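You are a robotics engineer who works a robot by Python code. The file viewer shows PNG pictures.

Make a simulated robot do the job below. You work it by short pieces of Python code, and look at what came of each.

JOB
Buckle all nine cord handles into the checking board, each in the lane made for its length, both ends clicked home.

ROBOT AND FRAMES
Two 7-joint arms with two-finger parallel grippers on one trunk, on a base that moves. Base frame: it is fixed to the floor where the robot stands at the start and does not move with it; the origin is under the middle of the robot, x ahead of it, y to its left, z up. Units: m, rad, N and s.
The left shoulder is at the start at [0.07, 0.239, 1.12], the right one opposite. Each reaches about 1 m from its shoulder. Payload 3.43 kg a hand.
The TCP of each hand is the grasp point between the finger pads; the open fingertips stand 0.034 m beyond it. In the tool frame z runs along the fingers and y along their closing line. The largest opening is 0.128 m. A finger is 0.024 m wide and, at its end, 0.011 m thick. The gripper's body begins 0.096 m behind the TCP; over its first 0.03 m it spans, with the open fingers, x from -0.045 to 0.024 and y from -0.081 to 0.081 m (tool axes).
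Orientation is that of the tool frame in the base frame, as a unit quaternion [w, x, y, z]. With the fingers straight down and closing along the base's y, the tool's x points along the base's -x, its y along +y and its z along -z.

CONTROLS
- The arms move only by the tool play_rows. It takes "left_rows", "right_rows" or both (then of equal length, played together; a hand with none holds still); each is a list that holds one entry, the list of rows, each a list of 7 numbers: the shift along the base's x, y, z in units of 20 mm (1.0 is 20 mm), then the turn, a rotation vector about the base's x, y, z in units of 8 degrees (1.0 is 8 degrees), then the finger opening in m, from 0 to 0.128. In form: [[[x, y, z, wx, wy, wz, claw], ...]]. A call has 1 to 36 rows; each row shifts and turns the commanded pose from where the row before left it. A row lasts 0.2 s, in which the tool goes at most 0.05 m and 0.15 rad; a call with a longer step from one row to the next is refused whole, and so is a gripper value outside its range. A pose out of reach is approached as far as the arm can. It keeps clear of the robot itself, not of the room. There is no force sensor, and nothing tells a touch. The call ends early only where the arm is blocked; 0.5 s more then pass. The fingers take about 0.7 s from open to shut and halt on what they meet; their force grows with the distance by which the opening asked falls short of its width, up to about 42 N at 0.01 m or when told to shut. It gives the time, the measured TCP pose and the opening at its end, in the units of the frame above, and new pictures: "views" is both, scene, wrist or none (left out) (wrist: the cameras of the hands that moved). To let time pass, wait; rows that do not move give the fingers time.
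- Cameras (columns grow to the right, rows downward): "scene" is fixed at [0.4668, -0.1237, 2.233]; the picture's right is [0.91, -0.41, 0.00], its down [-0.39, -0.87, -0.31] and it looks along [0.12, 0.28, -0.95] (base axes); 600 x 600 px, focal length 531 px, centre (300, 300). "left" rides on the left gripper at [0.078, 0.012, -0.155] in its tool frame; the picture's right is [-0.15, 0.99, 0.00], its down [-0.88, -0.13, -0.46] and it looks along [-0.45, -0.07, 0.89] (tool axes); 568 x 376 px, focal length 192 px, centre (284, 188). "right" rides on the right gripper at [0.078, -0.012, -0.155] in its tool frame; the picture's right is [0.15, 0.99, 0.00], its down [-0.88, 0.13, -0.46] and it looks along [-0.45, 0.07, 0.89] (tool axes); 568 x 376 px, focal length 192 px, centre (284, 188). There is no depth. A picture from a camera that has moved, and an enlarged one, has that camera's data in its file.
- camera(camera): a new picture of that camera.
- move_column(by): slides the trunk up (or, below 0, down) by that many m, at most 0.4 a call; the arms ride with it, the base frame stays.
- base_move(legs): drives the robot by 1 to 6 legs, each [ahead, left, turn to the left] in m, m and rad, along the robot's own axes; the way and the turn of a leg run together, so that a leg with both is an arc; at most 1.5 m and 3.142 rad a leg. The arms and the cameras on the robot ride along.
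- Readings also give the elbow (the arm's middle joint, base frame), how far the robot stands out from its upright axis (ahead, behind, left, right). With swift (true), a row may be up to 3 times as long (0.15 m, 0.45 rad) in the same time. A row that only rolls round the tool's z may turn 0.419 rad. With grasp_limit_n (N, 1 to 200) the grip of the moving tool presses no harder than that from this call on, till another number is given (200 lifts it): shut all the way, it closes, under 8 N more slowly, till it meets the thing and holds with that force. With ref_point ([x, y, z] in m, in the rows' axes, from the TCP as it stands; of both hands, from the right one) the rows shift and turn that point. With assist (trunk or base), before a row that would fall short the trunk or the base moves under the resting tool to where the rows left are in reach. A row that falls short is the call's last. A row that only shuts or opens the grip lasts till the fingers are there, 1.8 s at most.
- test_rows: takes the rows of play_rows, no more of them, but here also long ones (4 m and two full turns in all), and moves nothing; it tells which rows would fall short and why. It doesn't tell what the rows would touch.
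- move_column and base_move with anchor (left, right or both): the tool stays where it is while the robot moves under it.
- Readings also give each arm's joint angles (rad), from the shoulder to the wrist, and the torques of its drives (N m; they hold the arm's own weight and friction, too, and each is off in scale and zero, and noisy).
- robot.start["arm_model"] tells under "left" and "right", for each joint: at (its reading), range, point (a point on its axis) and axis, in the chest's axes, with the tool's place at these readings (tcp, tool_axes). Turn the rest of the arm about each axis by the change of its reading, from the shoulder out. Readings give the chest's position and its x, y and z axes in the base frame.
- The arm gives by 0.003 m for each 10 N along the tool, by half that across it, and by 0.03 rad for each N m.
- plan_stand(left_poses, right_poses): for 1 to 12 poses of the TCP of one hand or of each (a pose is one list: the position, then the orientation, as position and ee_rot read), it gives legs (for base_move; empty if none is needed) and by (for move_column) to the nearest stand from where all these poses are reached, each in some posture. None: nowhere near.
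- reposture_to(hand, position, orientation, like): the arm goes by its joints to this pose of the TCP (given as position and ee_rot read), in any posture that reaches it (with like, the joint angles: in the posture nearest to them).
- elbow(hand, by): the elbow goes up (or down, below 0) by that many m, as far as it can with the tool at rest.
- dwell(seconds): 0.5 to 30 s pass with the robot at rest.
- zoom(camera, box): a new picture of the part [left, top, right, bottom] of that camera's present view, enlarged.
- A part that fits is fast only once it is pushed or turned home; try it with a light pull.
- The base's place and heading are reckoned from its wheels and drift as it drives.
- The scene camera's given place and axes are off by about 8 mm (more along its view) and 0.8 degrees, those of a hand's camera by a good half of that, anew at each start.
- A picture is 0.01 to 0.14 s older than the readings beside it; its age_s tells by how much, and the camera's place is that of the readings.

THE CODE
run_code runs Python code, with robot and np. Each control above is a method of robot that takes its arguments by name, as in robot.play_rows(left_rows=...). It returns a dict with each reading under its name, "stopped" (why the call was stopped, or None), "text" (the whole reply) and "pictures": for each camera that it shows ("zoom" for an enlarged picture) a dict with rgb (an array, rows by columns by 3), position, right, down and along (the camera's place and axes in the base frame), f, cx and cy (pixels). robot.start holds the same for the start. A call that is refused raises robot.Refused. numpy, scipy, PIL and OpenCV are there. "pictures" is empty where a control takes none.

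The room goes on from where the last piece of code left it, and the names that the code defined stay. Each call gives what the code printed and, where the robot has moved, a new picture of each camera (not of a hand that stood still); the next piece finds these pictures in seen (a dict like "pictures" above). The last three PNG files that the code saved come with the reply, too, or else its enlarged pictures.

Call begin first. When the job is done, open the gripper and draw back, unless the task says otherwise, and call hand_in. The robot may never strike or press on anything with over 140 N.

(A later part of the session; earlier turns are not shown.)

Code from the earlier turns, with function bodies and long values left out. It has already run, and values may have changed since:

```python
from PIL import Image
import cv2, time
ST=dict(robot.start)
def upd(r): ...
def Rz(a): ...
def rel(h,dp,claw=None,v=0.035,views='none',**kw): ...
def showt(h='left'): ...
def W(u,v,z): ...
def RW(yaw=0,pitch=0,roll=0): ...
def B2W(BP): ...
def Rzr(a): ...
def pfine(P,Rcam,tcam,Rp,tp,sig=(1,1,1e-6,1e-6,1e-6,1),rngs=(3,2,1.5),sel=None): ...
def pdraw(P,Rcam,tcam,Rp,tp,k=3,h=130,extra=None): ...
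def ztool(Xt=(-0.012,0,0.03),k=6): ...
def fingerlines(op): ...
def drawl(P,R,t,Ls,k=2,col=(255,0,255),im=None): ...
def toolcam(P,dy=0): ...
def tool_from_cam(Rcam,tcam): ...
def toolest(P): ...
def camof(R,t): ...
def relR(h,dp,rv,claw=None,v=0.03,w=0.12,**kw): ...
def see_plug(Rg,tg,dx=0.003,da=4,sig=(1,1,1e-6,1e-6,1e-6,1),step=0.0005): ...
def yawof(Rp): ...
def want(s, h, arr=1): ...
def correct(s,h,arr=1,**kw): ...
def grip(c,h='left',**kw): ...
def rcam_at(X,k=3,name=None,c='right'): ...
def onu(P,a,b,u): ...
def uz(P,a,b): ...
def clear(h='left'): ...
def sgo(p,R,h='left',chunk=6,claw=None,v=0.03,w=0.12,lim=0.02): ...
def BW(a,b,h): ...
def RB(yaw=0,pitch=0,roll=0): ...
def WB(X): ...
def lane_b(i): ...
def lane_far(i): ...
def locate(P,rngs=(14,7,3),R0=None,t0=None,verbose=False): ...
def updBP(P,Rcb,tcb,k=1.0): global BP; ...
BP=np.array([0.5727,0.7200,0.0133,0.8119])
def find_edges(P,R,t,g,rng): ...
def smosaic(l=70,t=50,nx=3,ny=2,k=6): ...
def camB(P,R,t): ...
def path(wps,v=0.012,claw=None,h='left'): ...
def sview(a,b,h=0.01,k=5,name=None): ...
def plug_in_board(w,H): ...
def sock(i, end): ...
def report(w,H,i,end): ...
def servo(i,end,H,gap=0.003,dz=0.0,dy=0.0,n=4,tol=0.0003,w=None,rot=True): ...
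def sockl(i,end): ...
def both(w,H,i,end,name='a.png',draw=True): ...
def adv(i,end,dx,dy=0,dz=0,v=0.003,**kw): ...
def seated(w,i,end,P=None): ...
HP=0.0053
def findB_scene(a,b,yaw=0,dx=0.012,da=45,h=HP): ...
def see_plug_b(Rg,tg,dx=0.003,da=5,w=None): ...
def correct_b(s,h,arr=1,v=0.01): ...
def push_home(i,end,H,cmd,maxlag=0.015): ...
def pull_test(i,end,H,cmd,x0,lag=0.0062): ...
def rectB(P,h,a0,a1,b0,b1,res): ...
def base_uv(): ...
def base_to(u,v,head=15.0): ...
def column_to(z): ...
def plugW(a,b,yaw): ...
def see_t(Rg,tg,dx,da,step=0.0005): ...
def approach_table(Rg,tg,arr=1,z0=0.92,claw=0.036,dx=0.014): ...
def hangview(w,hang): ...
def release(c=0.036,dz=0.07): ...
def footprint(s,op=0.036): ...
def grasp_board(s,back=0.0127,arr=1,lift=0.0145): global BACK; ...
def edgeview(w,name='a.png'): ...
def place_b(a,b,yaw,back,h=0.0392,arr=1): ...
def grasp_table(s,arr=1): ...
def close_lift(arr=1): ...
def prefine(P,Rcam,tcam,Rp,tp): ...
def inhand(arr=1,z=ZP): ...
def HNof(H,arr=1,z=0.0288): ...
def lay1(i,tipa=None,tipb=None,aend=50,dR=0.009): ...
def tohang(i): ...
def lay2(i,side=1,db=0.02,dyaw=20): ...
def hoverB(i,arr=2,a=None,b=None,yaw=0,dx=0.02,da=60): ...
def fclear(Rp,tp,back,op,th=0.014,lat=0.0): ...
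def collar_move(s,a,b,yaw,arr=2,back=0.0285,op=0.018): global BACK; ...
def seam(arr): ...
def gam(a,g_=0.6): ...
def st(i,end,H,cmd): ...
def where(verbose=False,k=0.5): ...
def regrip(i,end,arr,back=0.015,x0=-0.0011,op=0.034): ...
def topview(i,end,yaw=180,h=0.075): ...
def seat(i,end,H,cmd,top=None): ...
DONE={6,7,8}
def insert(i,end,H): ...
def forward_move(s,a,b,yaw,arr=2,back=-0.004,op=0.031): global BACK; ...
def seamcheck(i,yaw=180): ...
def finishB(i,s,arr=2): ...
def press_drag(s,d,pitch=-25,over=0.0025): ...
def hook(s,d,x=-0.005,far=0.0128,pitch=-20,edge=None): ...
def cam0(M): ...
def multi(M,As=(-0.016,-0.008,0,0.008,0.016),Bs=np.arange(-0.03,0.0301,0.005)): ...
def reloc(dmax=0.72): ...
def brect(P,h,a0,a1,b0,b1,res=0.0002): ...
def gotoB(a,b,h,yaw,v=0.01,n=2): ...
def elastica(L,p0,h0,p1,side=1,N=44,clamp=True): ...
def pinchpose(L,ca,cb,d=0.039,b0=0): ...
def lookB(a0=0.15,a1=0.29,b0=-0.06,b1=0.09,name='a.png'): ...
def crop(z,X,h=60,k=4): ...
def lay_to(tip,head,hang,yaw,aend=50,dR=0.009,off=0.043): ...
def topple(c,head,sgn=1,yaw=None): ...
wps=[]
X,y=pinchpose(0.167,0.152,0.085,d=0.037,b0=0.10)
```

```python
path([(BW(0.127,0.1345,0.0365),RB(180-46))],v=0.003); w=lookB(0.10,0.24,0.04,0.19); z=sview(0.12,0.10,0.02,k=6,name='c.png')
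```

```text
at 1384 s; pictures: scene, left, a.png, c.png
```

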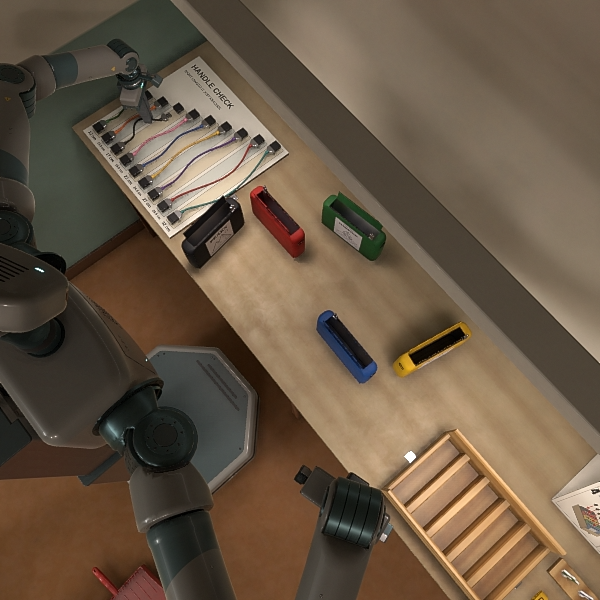

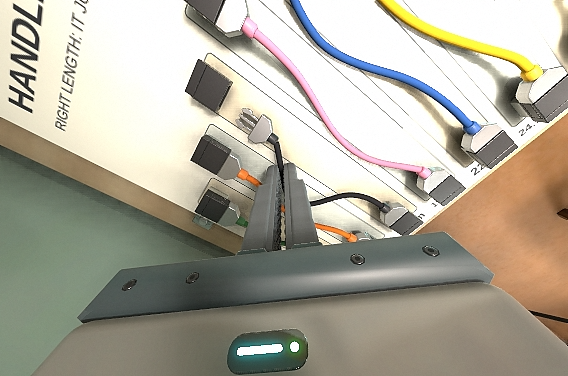

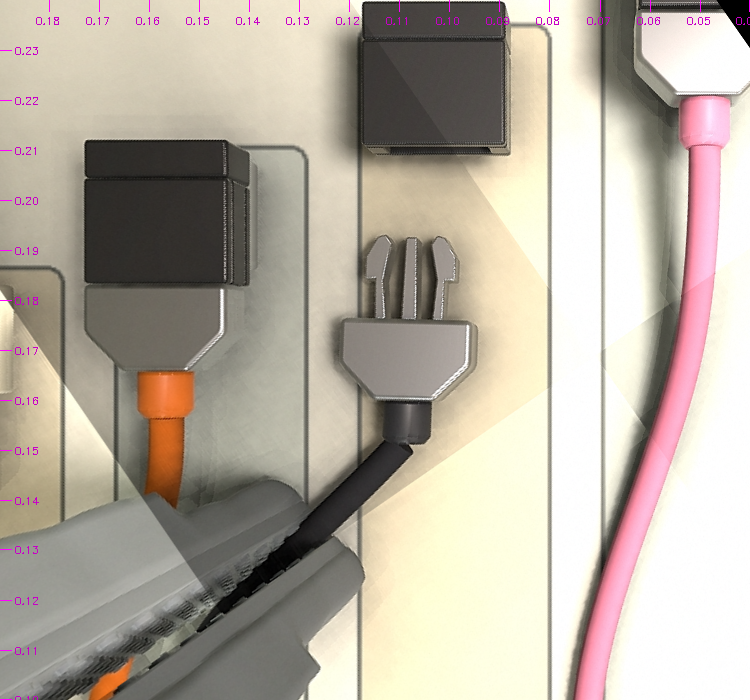

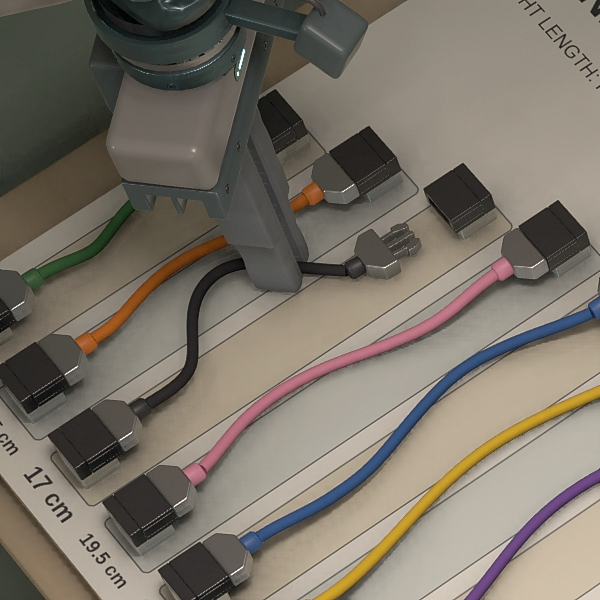

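```python
path([(BW(0.127,0.135,0.0365),RB(180-33))],v=0.003); w=lookB(0.10,0.24,0.04,0.19,name='b.png')
path([(BW(0.136,0.131,0.0365),RB(180-33))],v=0.003); w=lookB(0.10,0.24,0.04,0.19); z=sview(0.12,0.10,0.02,k=6,name='c.png')
```

```text
at 1387 s; pictures: scene, left, b.png, a.png, c.png
```

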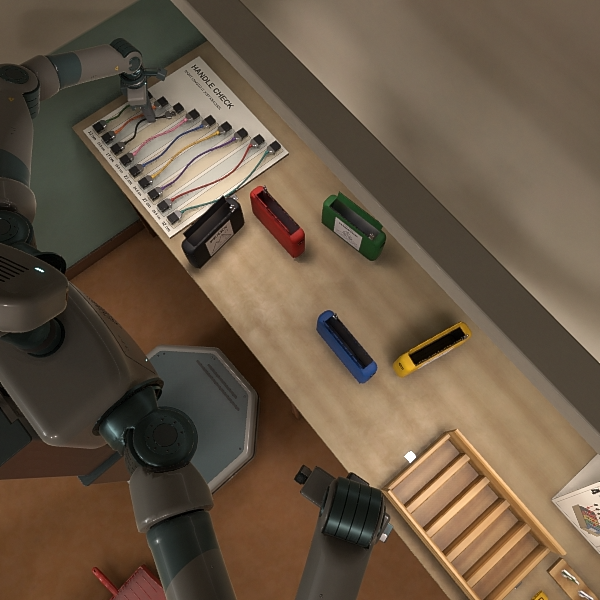

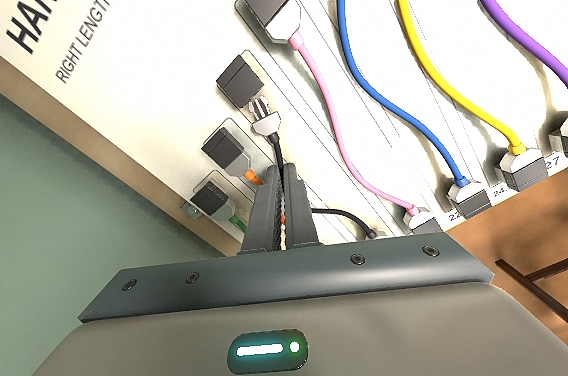

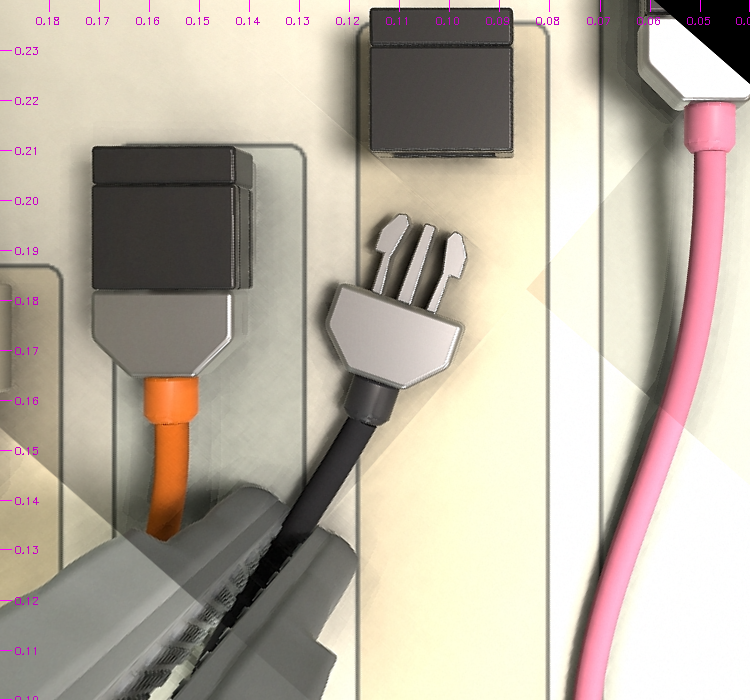

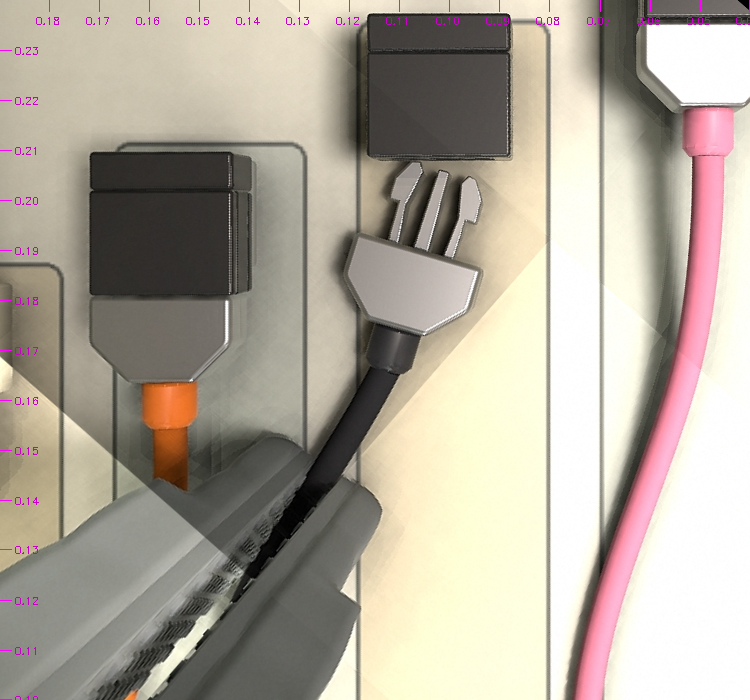

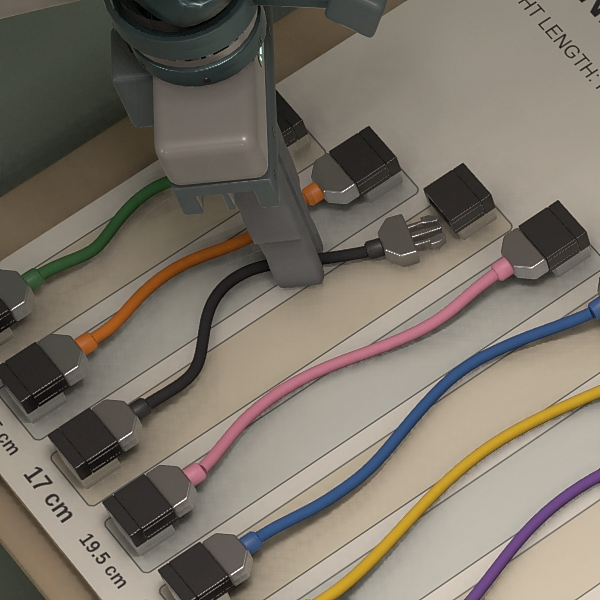

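```python
path([(BW(0.1405,0.125,0.0355),RB(180-39))],v=0.003); w=lookB(0.10,0.24,0.04,0.19,name='c.png')
grip(0.009,grasp_limit_n=200); grip(0.014); rel('left',[0,0,0.045],v=0.012)
sgo(BW(0.179,0.103,0.085),RB(175),claw=0.032,v=0.02); w=lookB(0.10,0.24,0.04,0.19)
s=see_plug_b(Rz(-5),np.array([0.192,0.102,HP]),0.006,24,w=w); Image.fromarray(footprint(s,0.032)).save('b.png'); print(fclear(s['Rp'],s['tp'],0.013,0.032),fclear(s['Rp'],s['tp'],0.013,0.032,th=0.012))
```

```text
plug [0.1937 0.1029 0.0053] 1.8 sc 6.1 144 0.49 in tool [13.5 -0.5 80.4]
4.3 6.3
at 1392 s; pictures: scene, left, c.png, a.png, b.png
```

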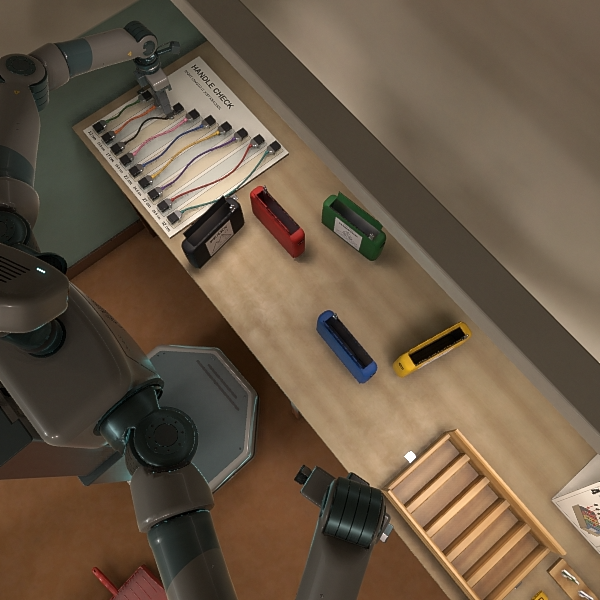

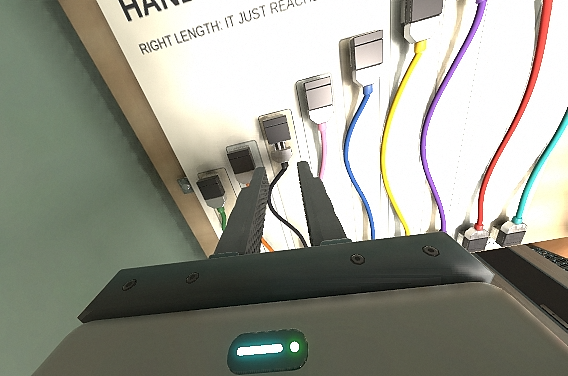

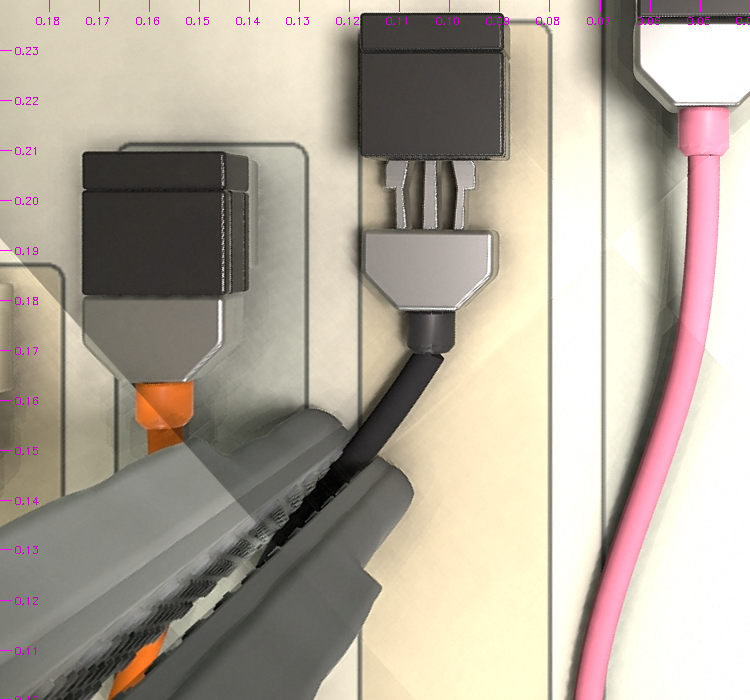

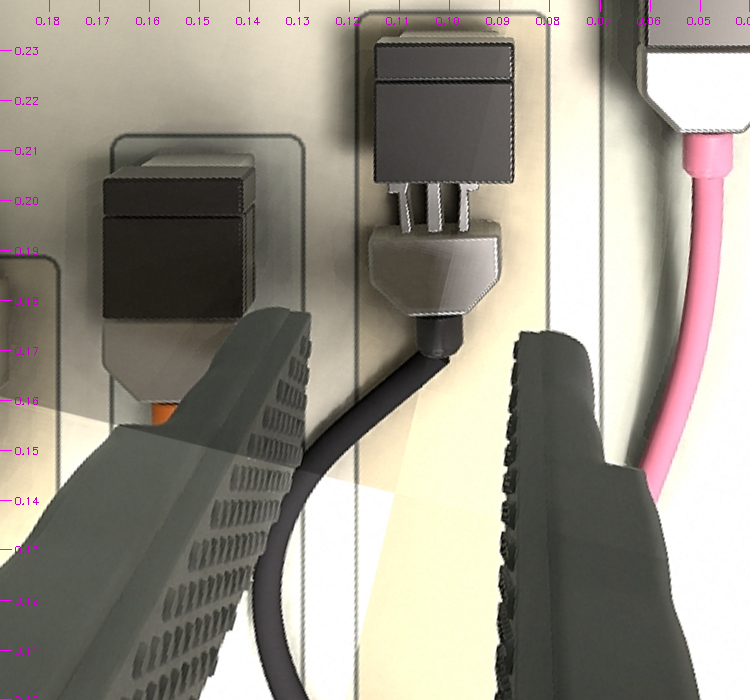

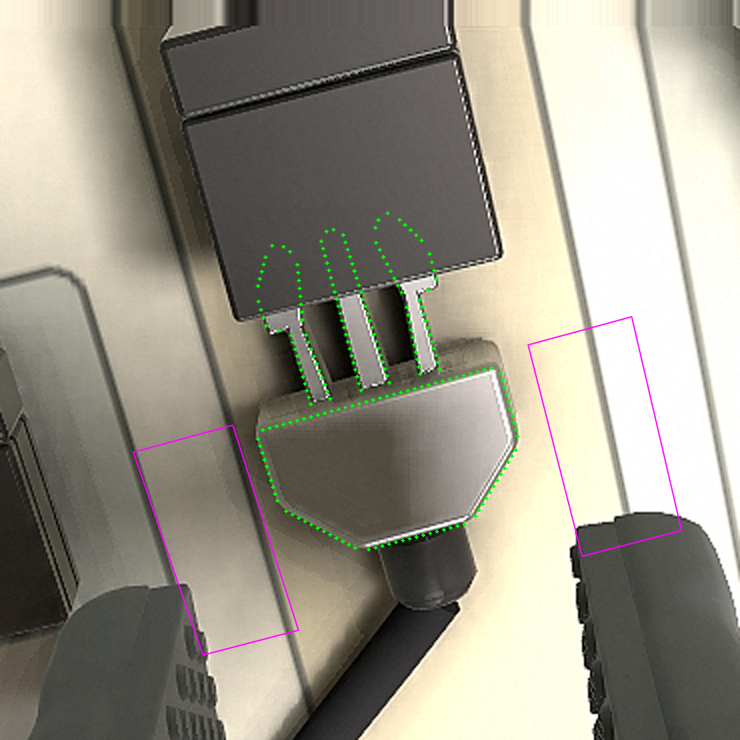

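```python
H=grasp_board(s,back=0.013,arr=2,lift=0.002)
if H is not None:
    Rb,tb=B2W(BP); rel('left',Rb@np.array([-0.0115,-0.002,0]),v=0.004); z_=H['z']; H1=inhand(2); rel('left',[0,0,0.013],v=0.005); H=inhand(2); H['t']=0.5*(H['t']+H1['t']); H['z']=z_
    w=where(True); HN=HNof(H,arr=2,z=z_); print(HN['t']); report(w,HN,2,1); both(w,HN,2,1,name='b.png')
```

```text
plug [0.1938 0.103  0.0053] 1.6 sc 4.7 137 0.42 in tool [13.  -0.8 59.1]
plug [0.1939 0.103  0.0053] 1.6 sc 4.8 109 0.45 in tool [13.1  0.3 42.3]
plug [0.194  0.103  0.0053] 2.0 sc 4.0 95 0.34 in tool [13.2 -0.5 32.3]
lost plug
at 1395 s; pictures: scene, left, 6714_zoom.png, 6715_zoom.png, 6716_zoom.png
```

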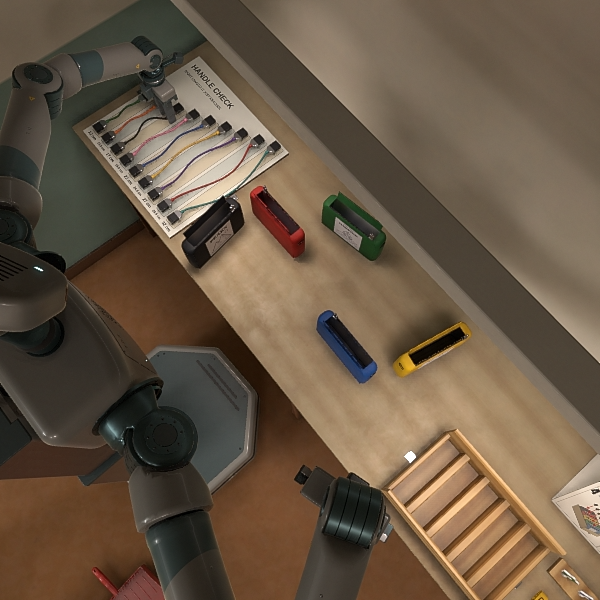

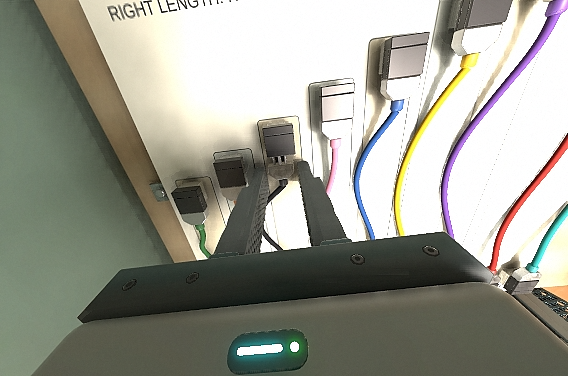

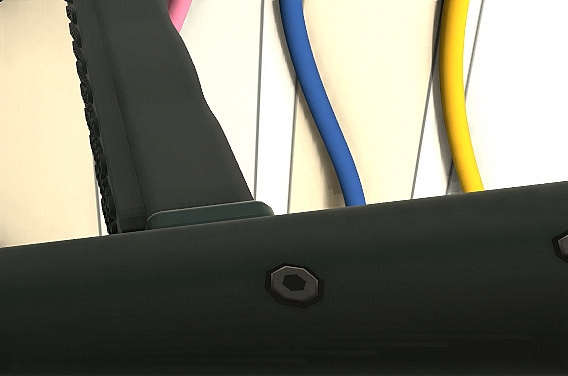

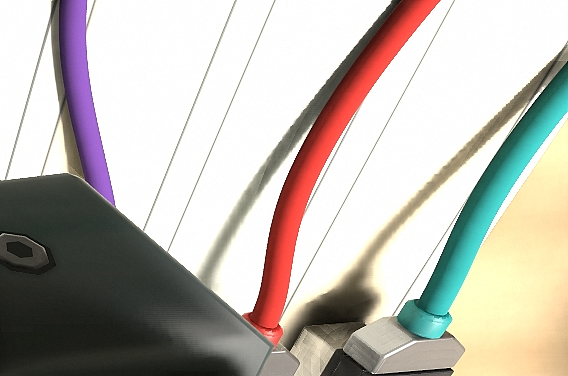

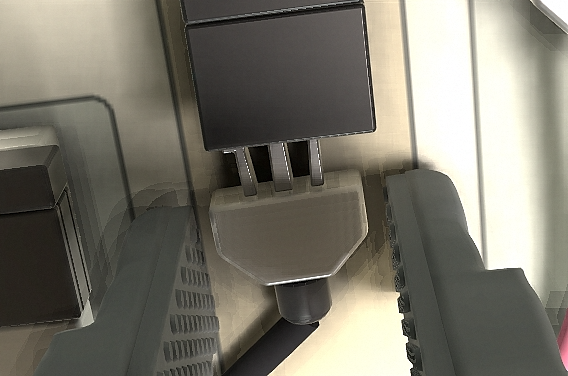

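```python
s=see_plug_b(Rz(1.8),np.array([0.194,0.103,HP]),0.001,2)
correct_b(s,-0.0012,2,v=0.003); s=see_plug_b(s['Rp'],s['tp'],0.001,2)
assert abs(s['pt'][0]-0.013)<0.0012 and abs(s['pt'][1])<0.002 and s['pt'][2]<0.031
grip(0.0); w=where(); z_=w['t'][2]-HP; print('opening',ST['left_opening'],'plug z in tool',z_)
rel('left',[0,0,0.003],v=0.003)
Rb,tb=B2W(BP); rel('left',Rb@np.array([-0.0115,-0.002,0]),v=0.004); H1=inhand(2); rel('left',[0,0,0.012],v=0.005); H=inhand(2); H['z']=z_
w=where(True); HN=HNof(H,arr=2,z=z_); print(HN['t']); report(w,HN,2,1); both(w,HN,2,1,name='b.png'); Image.fromarray(np.hstack([H1['im'],H['im']])).save('a.png')
```

```text
plug [0.1937 0.103  0.0053] 2.3 sc 4.4 115 0.29 in tool [12.9 -0.5 32.3]
plug [0.1936 0.1029 0.0053] 2.7 sc 4.5 122 0.28 in tool [12.9  0.8 29.1]
opening 0.0248 plug z in tool 0.029184311094775567
inhand [12.9   0.08 28.6 ] yaw -0.88 (edge fit y 0.05 yaw -0.58 ) sc 6.5
inhand [12.91  0.12 28.6 ] yaw -0.75 (edge fit y 0.25 yaw -1.05 ) sc 6.3
locate n 195 med 0.16 out 0.17 d [-0.1  0.1  1. ] [-0.07  0.01 -0.02]
inhand [12.91  0.12 28.6 ] yaw -0.72 (edge fit y 0.15 yaw -1.52 ) sc 6.3
[0.0127 0.0001 0.0292]
face [-26.37   1.34  -0.68] tip [-9.38  1.84 -0.6 ] rot [-0.18 -0.25  1.67] n 195 0.16
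at 1399 s; pictures: scene, left, b.png, a.png
```

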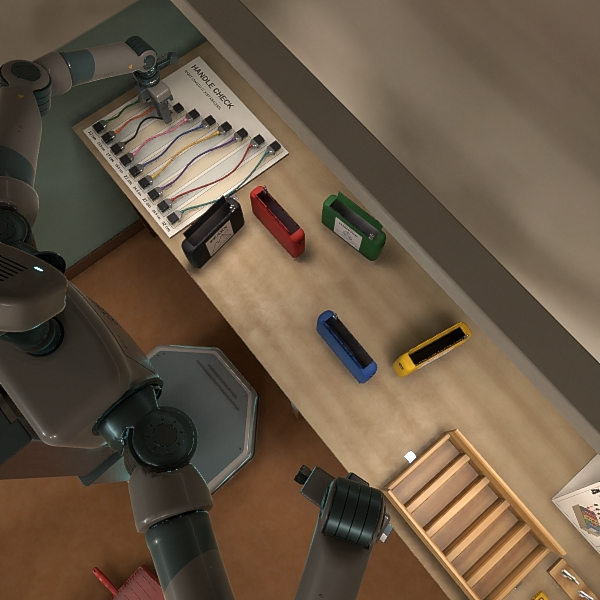

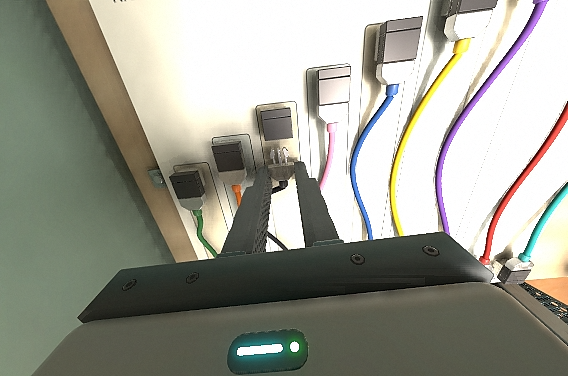

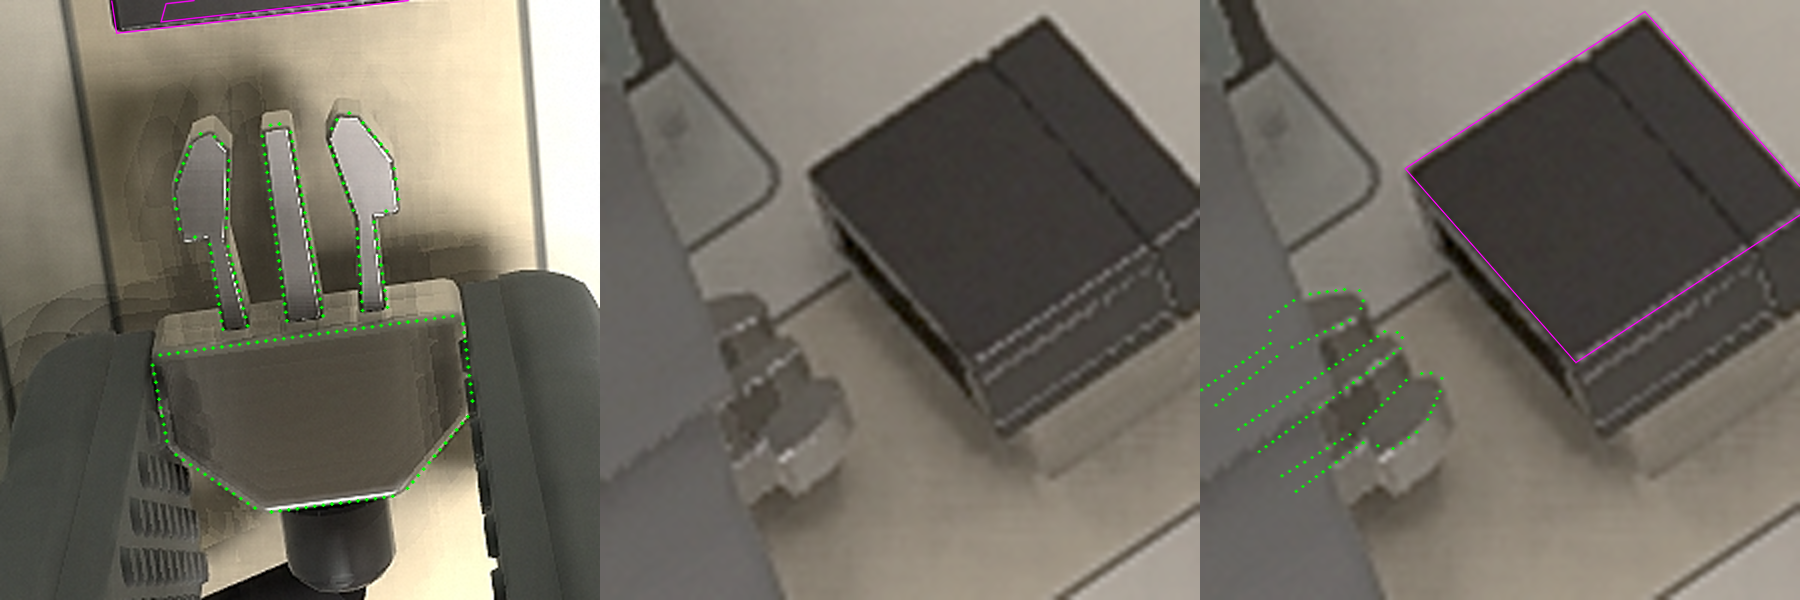

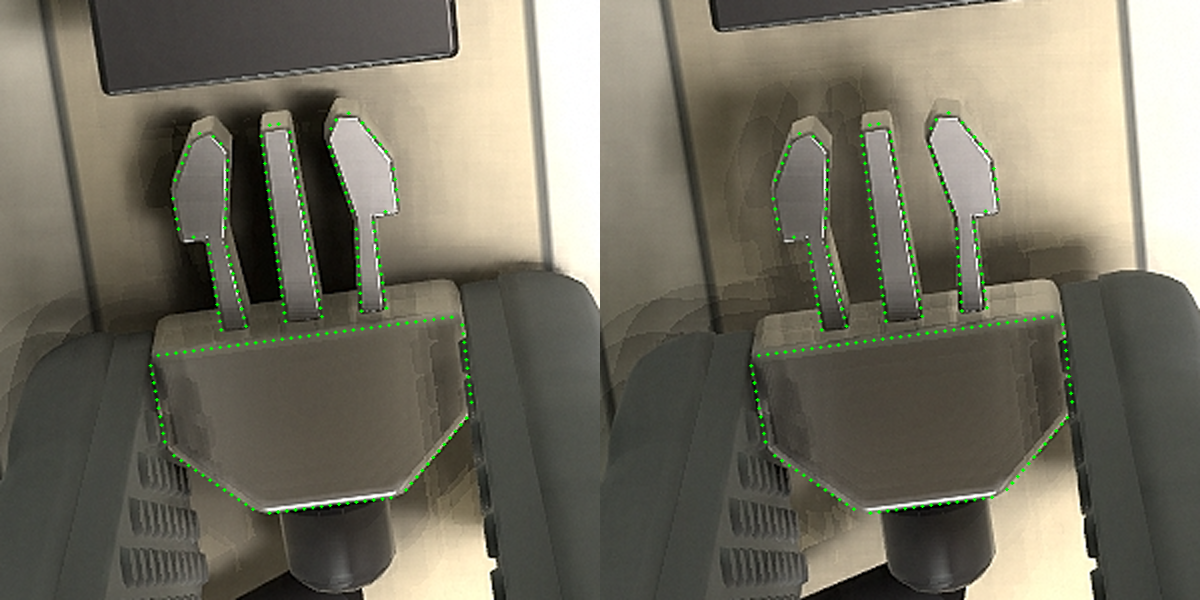

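```python
ok=insert(2,1,HN); print(ok)
if ok: release(0.034,0.05); DONE.add(2); seamcheck(2); print(DONE)
```

```text
face [-26.4    1.33  -0.68] tip [-9.41  1.83 -0.6 ] rot [-0.18 -0.25  1.68] n 199 0.18
face [-23.87  -0.01   0.48] tip [-6.87  0.09  0.53] rot [-0.22 -0.19  0.34] n 200 0.17
face [-23.87  -0.01   0.48] tip [-6.87  0.09  0.53] rot [-0.22 -0.19  0.34] n 200 0.17
face [-18.67  -0.33   0.41] tip [-1.67 -0.29  0.47] rot [-0.23 -0.18  0.15] n 193 0.14
face [-19.79   0.49  -0.48] tip [-2.79  0.55 -0.42] rot [-0.2 -0.2  0.2] n 192 0.15
face [-19.86   0.09   0.13] tip [-2.86  0.16  0.2 ] rot [-0.21 -0.23  0.22] n 189 0.14
face [-19.86   0.09   0.13] tip [-2.86  0.16  0.2 ] rot [-0.21 -0.23  0.22] n 189 0.14
face [-14.64  -0.09  -0.4 ] tip [ 2.36 -0.03 -0.35] rot [-0.24 -0.2   0.2 ] n 190 0.12
cmd 6.0 [0.26, -3.4] face [-0.91  0.6   0.2 ] tip [16.09  0.57  0.02] rot [ 0.19  0.59 -0.12] n 172 0.21
cmd 9.0 [0.31, -4.6] face [-0.45  0.58  0.22] tip [16.55  0.55 -0.04] rot [ 0.1   0.87 -0.12] n 180 0.21
HOME
True
2 1 camera offset [ -0.4   0.6 209.7]
2 0 camera offset [  0.1  -2.1 208.3]
{0, 1, 2, 3, 4, 5, 6, 7, 8}
at 1412 s; pictures: scene, left, c.png
```

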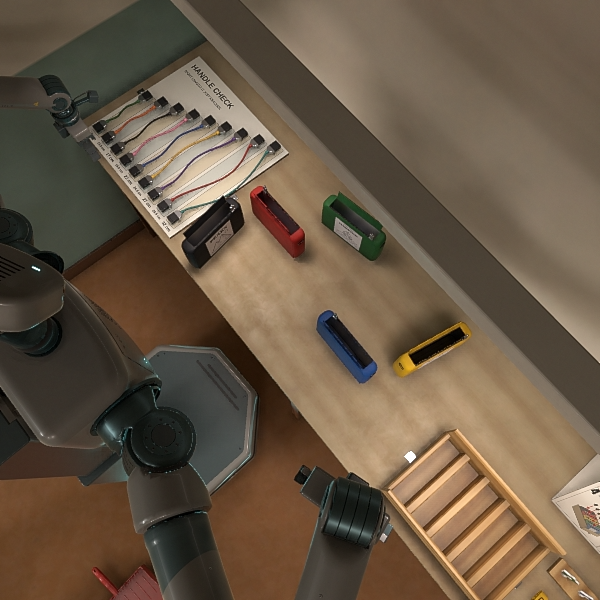

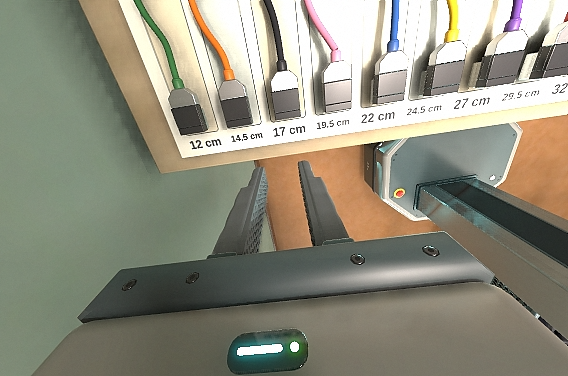

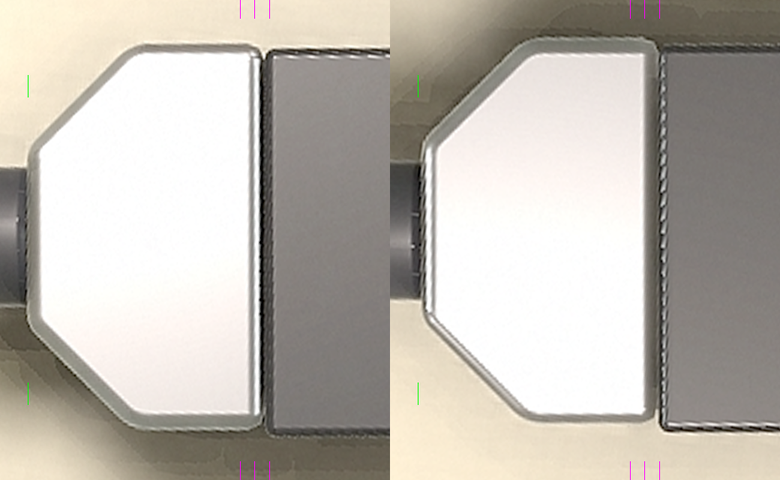

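```python
SE={}
for i in range(9): SE[i,0]=topview(i,0)
sgo(BW(0.05,-0.19,0.10),RB(180),v=0.02)
for i in range(8,-1,-1): SE[i,1]=topview(i,1)
def tile(e):
    ims=[]
    for i in range(9):
        im=SE[i,e].copy(); im[100:130,36:39]=(0,255,0); im[510:540,36:39]=(0,255,0); cv2.putText(im,'%d/%d'%(i,e),(400,40),0,1.2,(255,0,0),3); ims.append(cv2.resize(im,(325,400),interpolation=cv2.INTER_AREA))
    ims.append(np.zeros_like(ims[0])); return np.vstack([np.hstack(ims[:5]),np.hstack(ims[5:])])
Image.fromarray(tile(0)).save('a.png'); Image.fromarray(tile(1)).save('b.png')
```

```text
0 0 camera offset [ -1.3  -0.5 208.4]
1 0 camera offset [  1.1  -1.2 210.2]
2 0 camera offset [ -0.6   0.2 209.2]
3 0 camera offset [  0.1  -1.4 209.4]
4 0 camera offset [ -0.1   1.4 208.7]
5 0 camera offset [  1.4   1.8 207.8]
6 0 camera offset [ -0.6  -0.5 210. ]
7 0 camera offset [ -0.4  -1.2 208.6]
8 0 camera offset [ -1.3   1.7 207.7]
8 1 camera offset [ -1.3   1.  209. ]
7 1 camera offset [ -1.   -1.4 208.7]
6 1 camera offset [ -0.3   0.8 209.1]
5 1 camera offset [  1.3   0.5 209.9]
4 1 camera offset [ -0.9   0.4 210.3]
3 1 camera offset [  2.3   0.7 209.2]
2 1 camera offset [  0.5   0.9 208.4]
1 1 camera offset [ -0.3  -0.3 210.4]
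0 1 camera offset [ -2.   -0.9 210.2]
at 1438 s; pictures: scene, left, a.png, b.png
```

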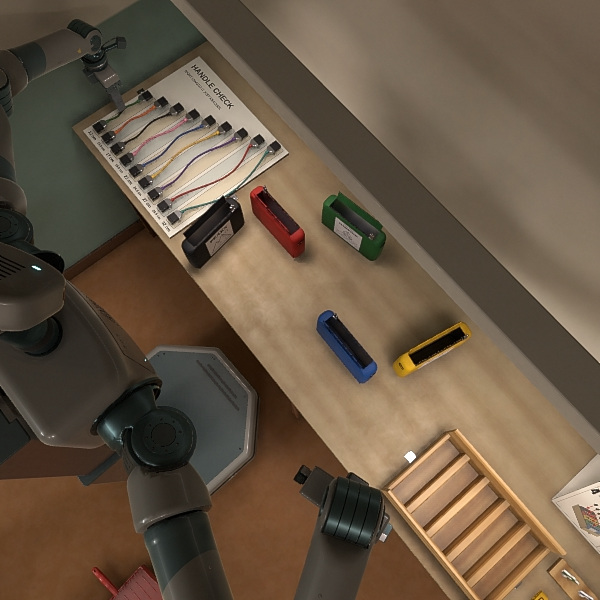

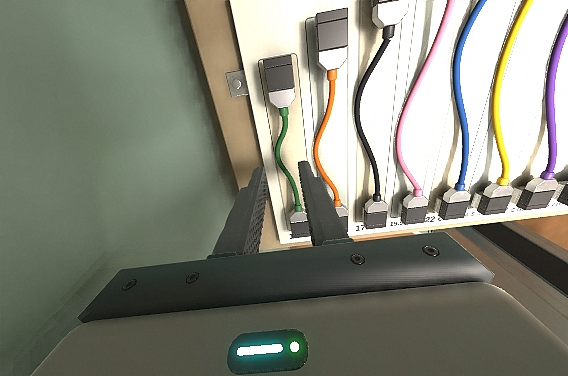

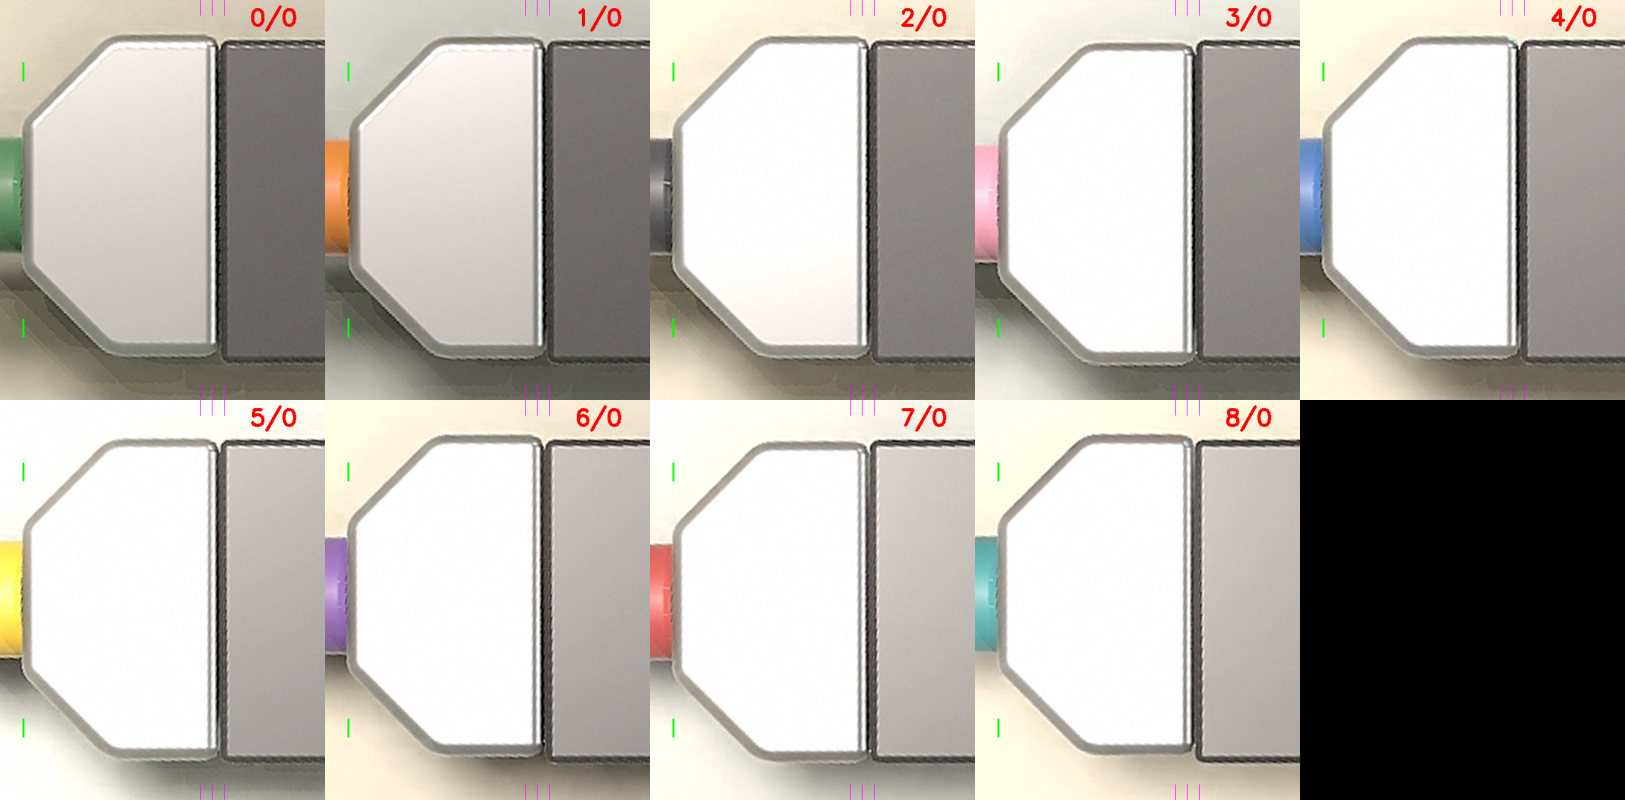

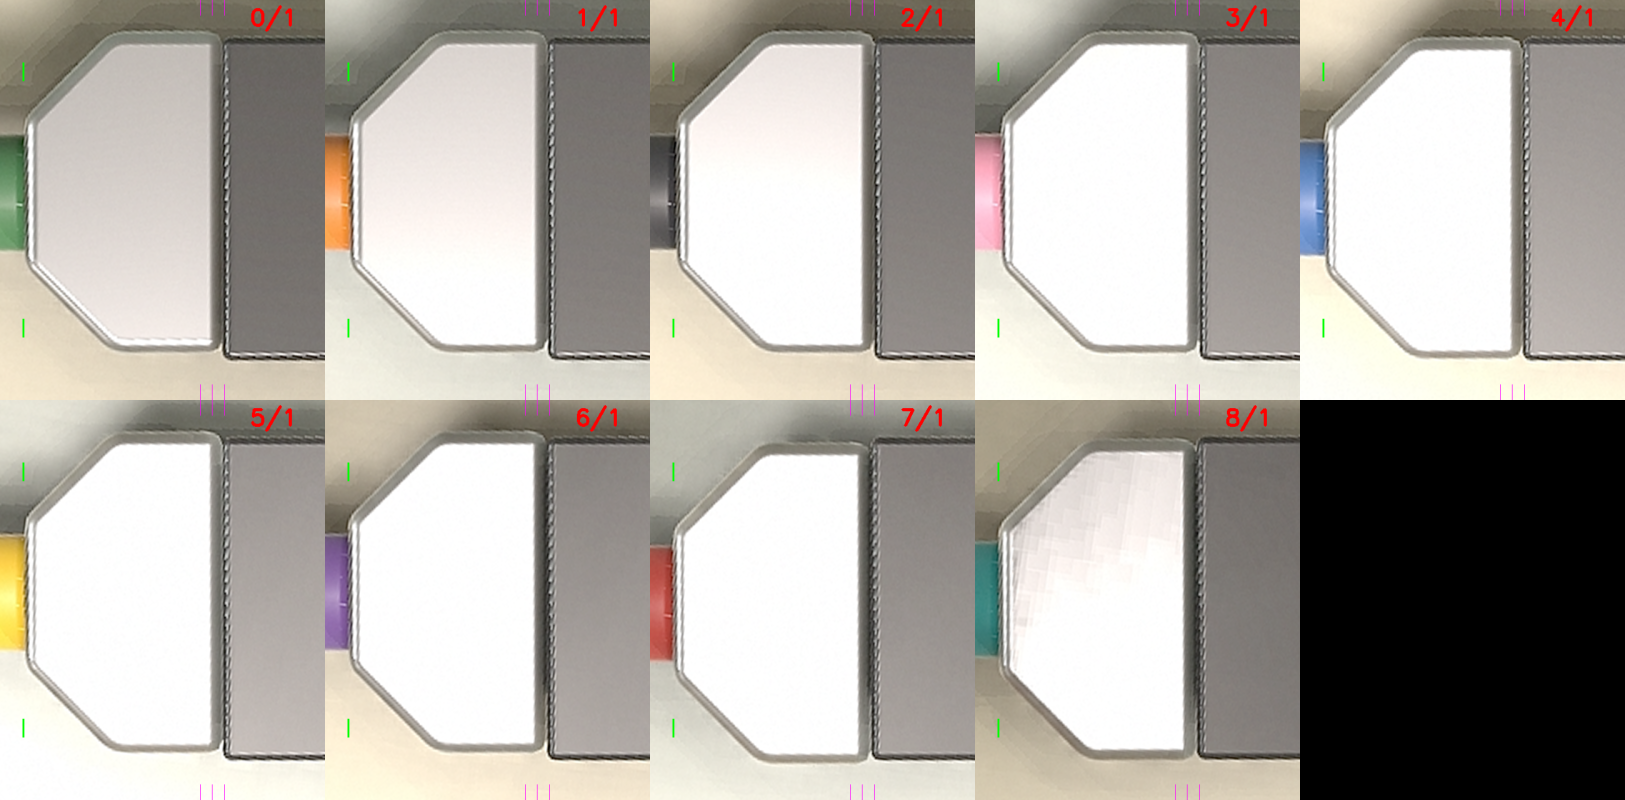

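```python
ok=sgo(BW(0.08,0.12,0.22),RB(180),v=0.02) and sgo(W(0.66,0.62,1.15),RW(180),v=0.025) and sgo(W(0.62,0.50,1.16),RW(180),claw=0.08,v=0.025); showt(); print(clear('left'))
base_to(0.10,0.0); upd(robot.dwell(seconds=2.0))
A=robot.start['pictures']['scene']['rgb']; B=robot.camera(camera='scene')['pictures']['scene']['rgb']
D=np.clip(np.abs(cv2.GaussianBlur(A,(3,3),0).astype(int)-cv2.GaussianBlur(B,(3,3),0)).max(2)*4,0,255).astype(np.uint8)
Image.fromarray(np.hstack([A,B,np.dstack([D]*3)])).save('a.png'); z=sview(0.15,0.0,0.01,k=2.6,name='b.png')
```

```text
left uvz [0.6183 0.4988 1.1604] rv [  -0.     -0.   -179.94] open 0.0793 q [ 1.503  1.229 -1.316  2.276 -1.466  1.728  1.051] elb [0.4221 0.7733 1.3419]
(0.17162118017345274, 0.1767051412945832)
base (array([0.0961, 0.0029]), 0.261) None
at 1449 s; pictures: scene, right, left, a.png, b.png
```

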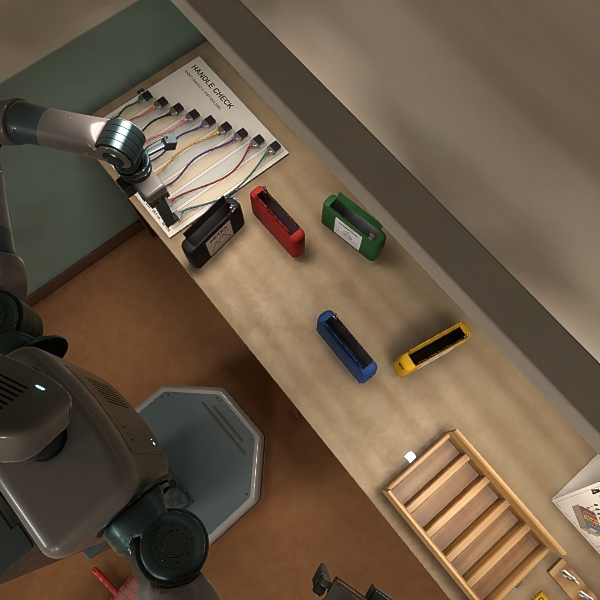

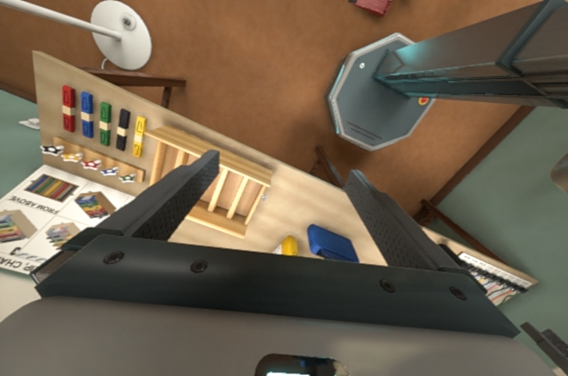

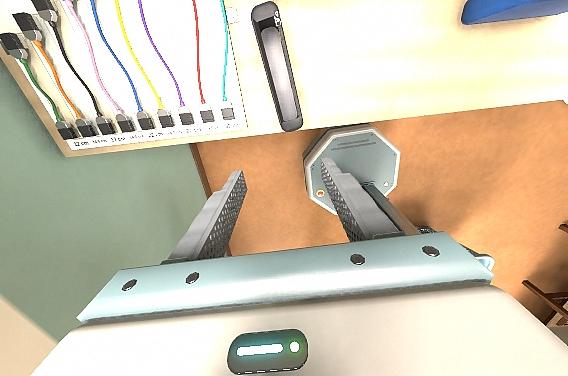

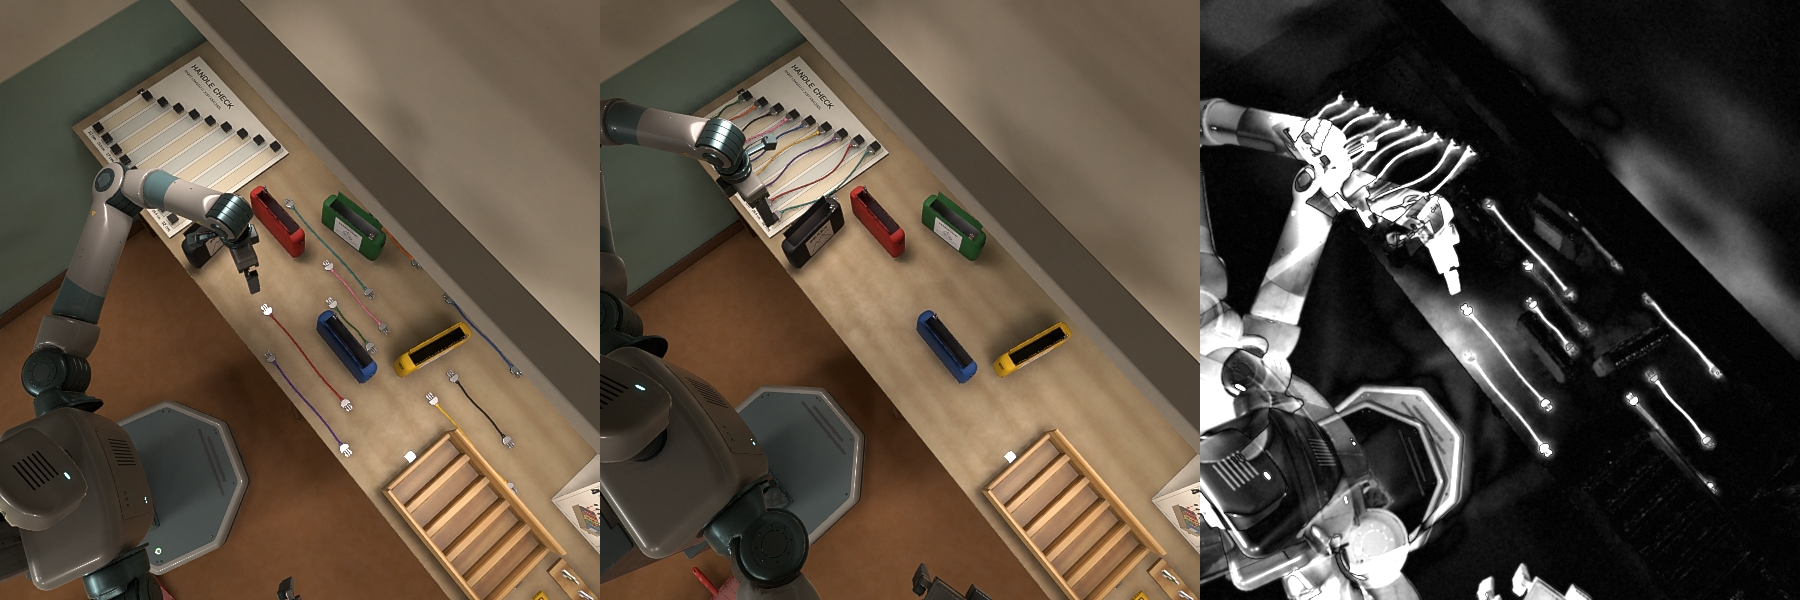

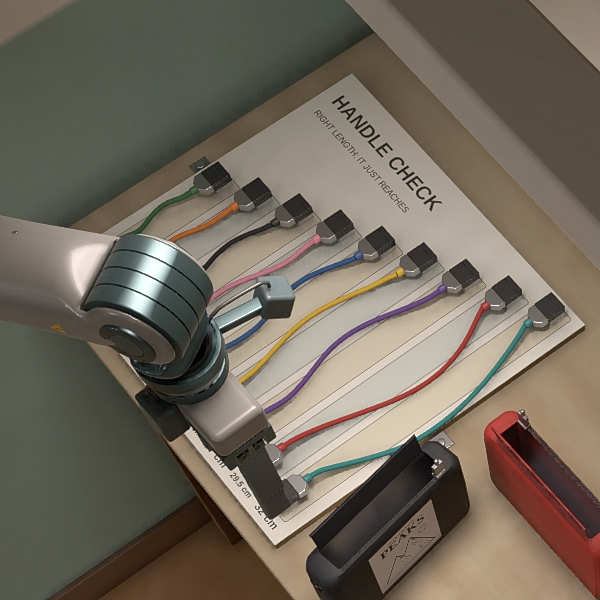

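Request:
hand_in()

```text
Handed in.
```

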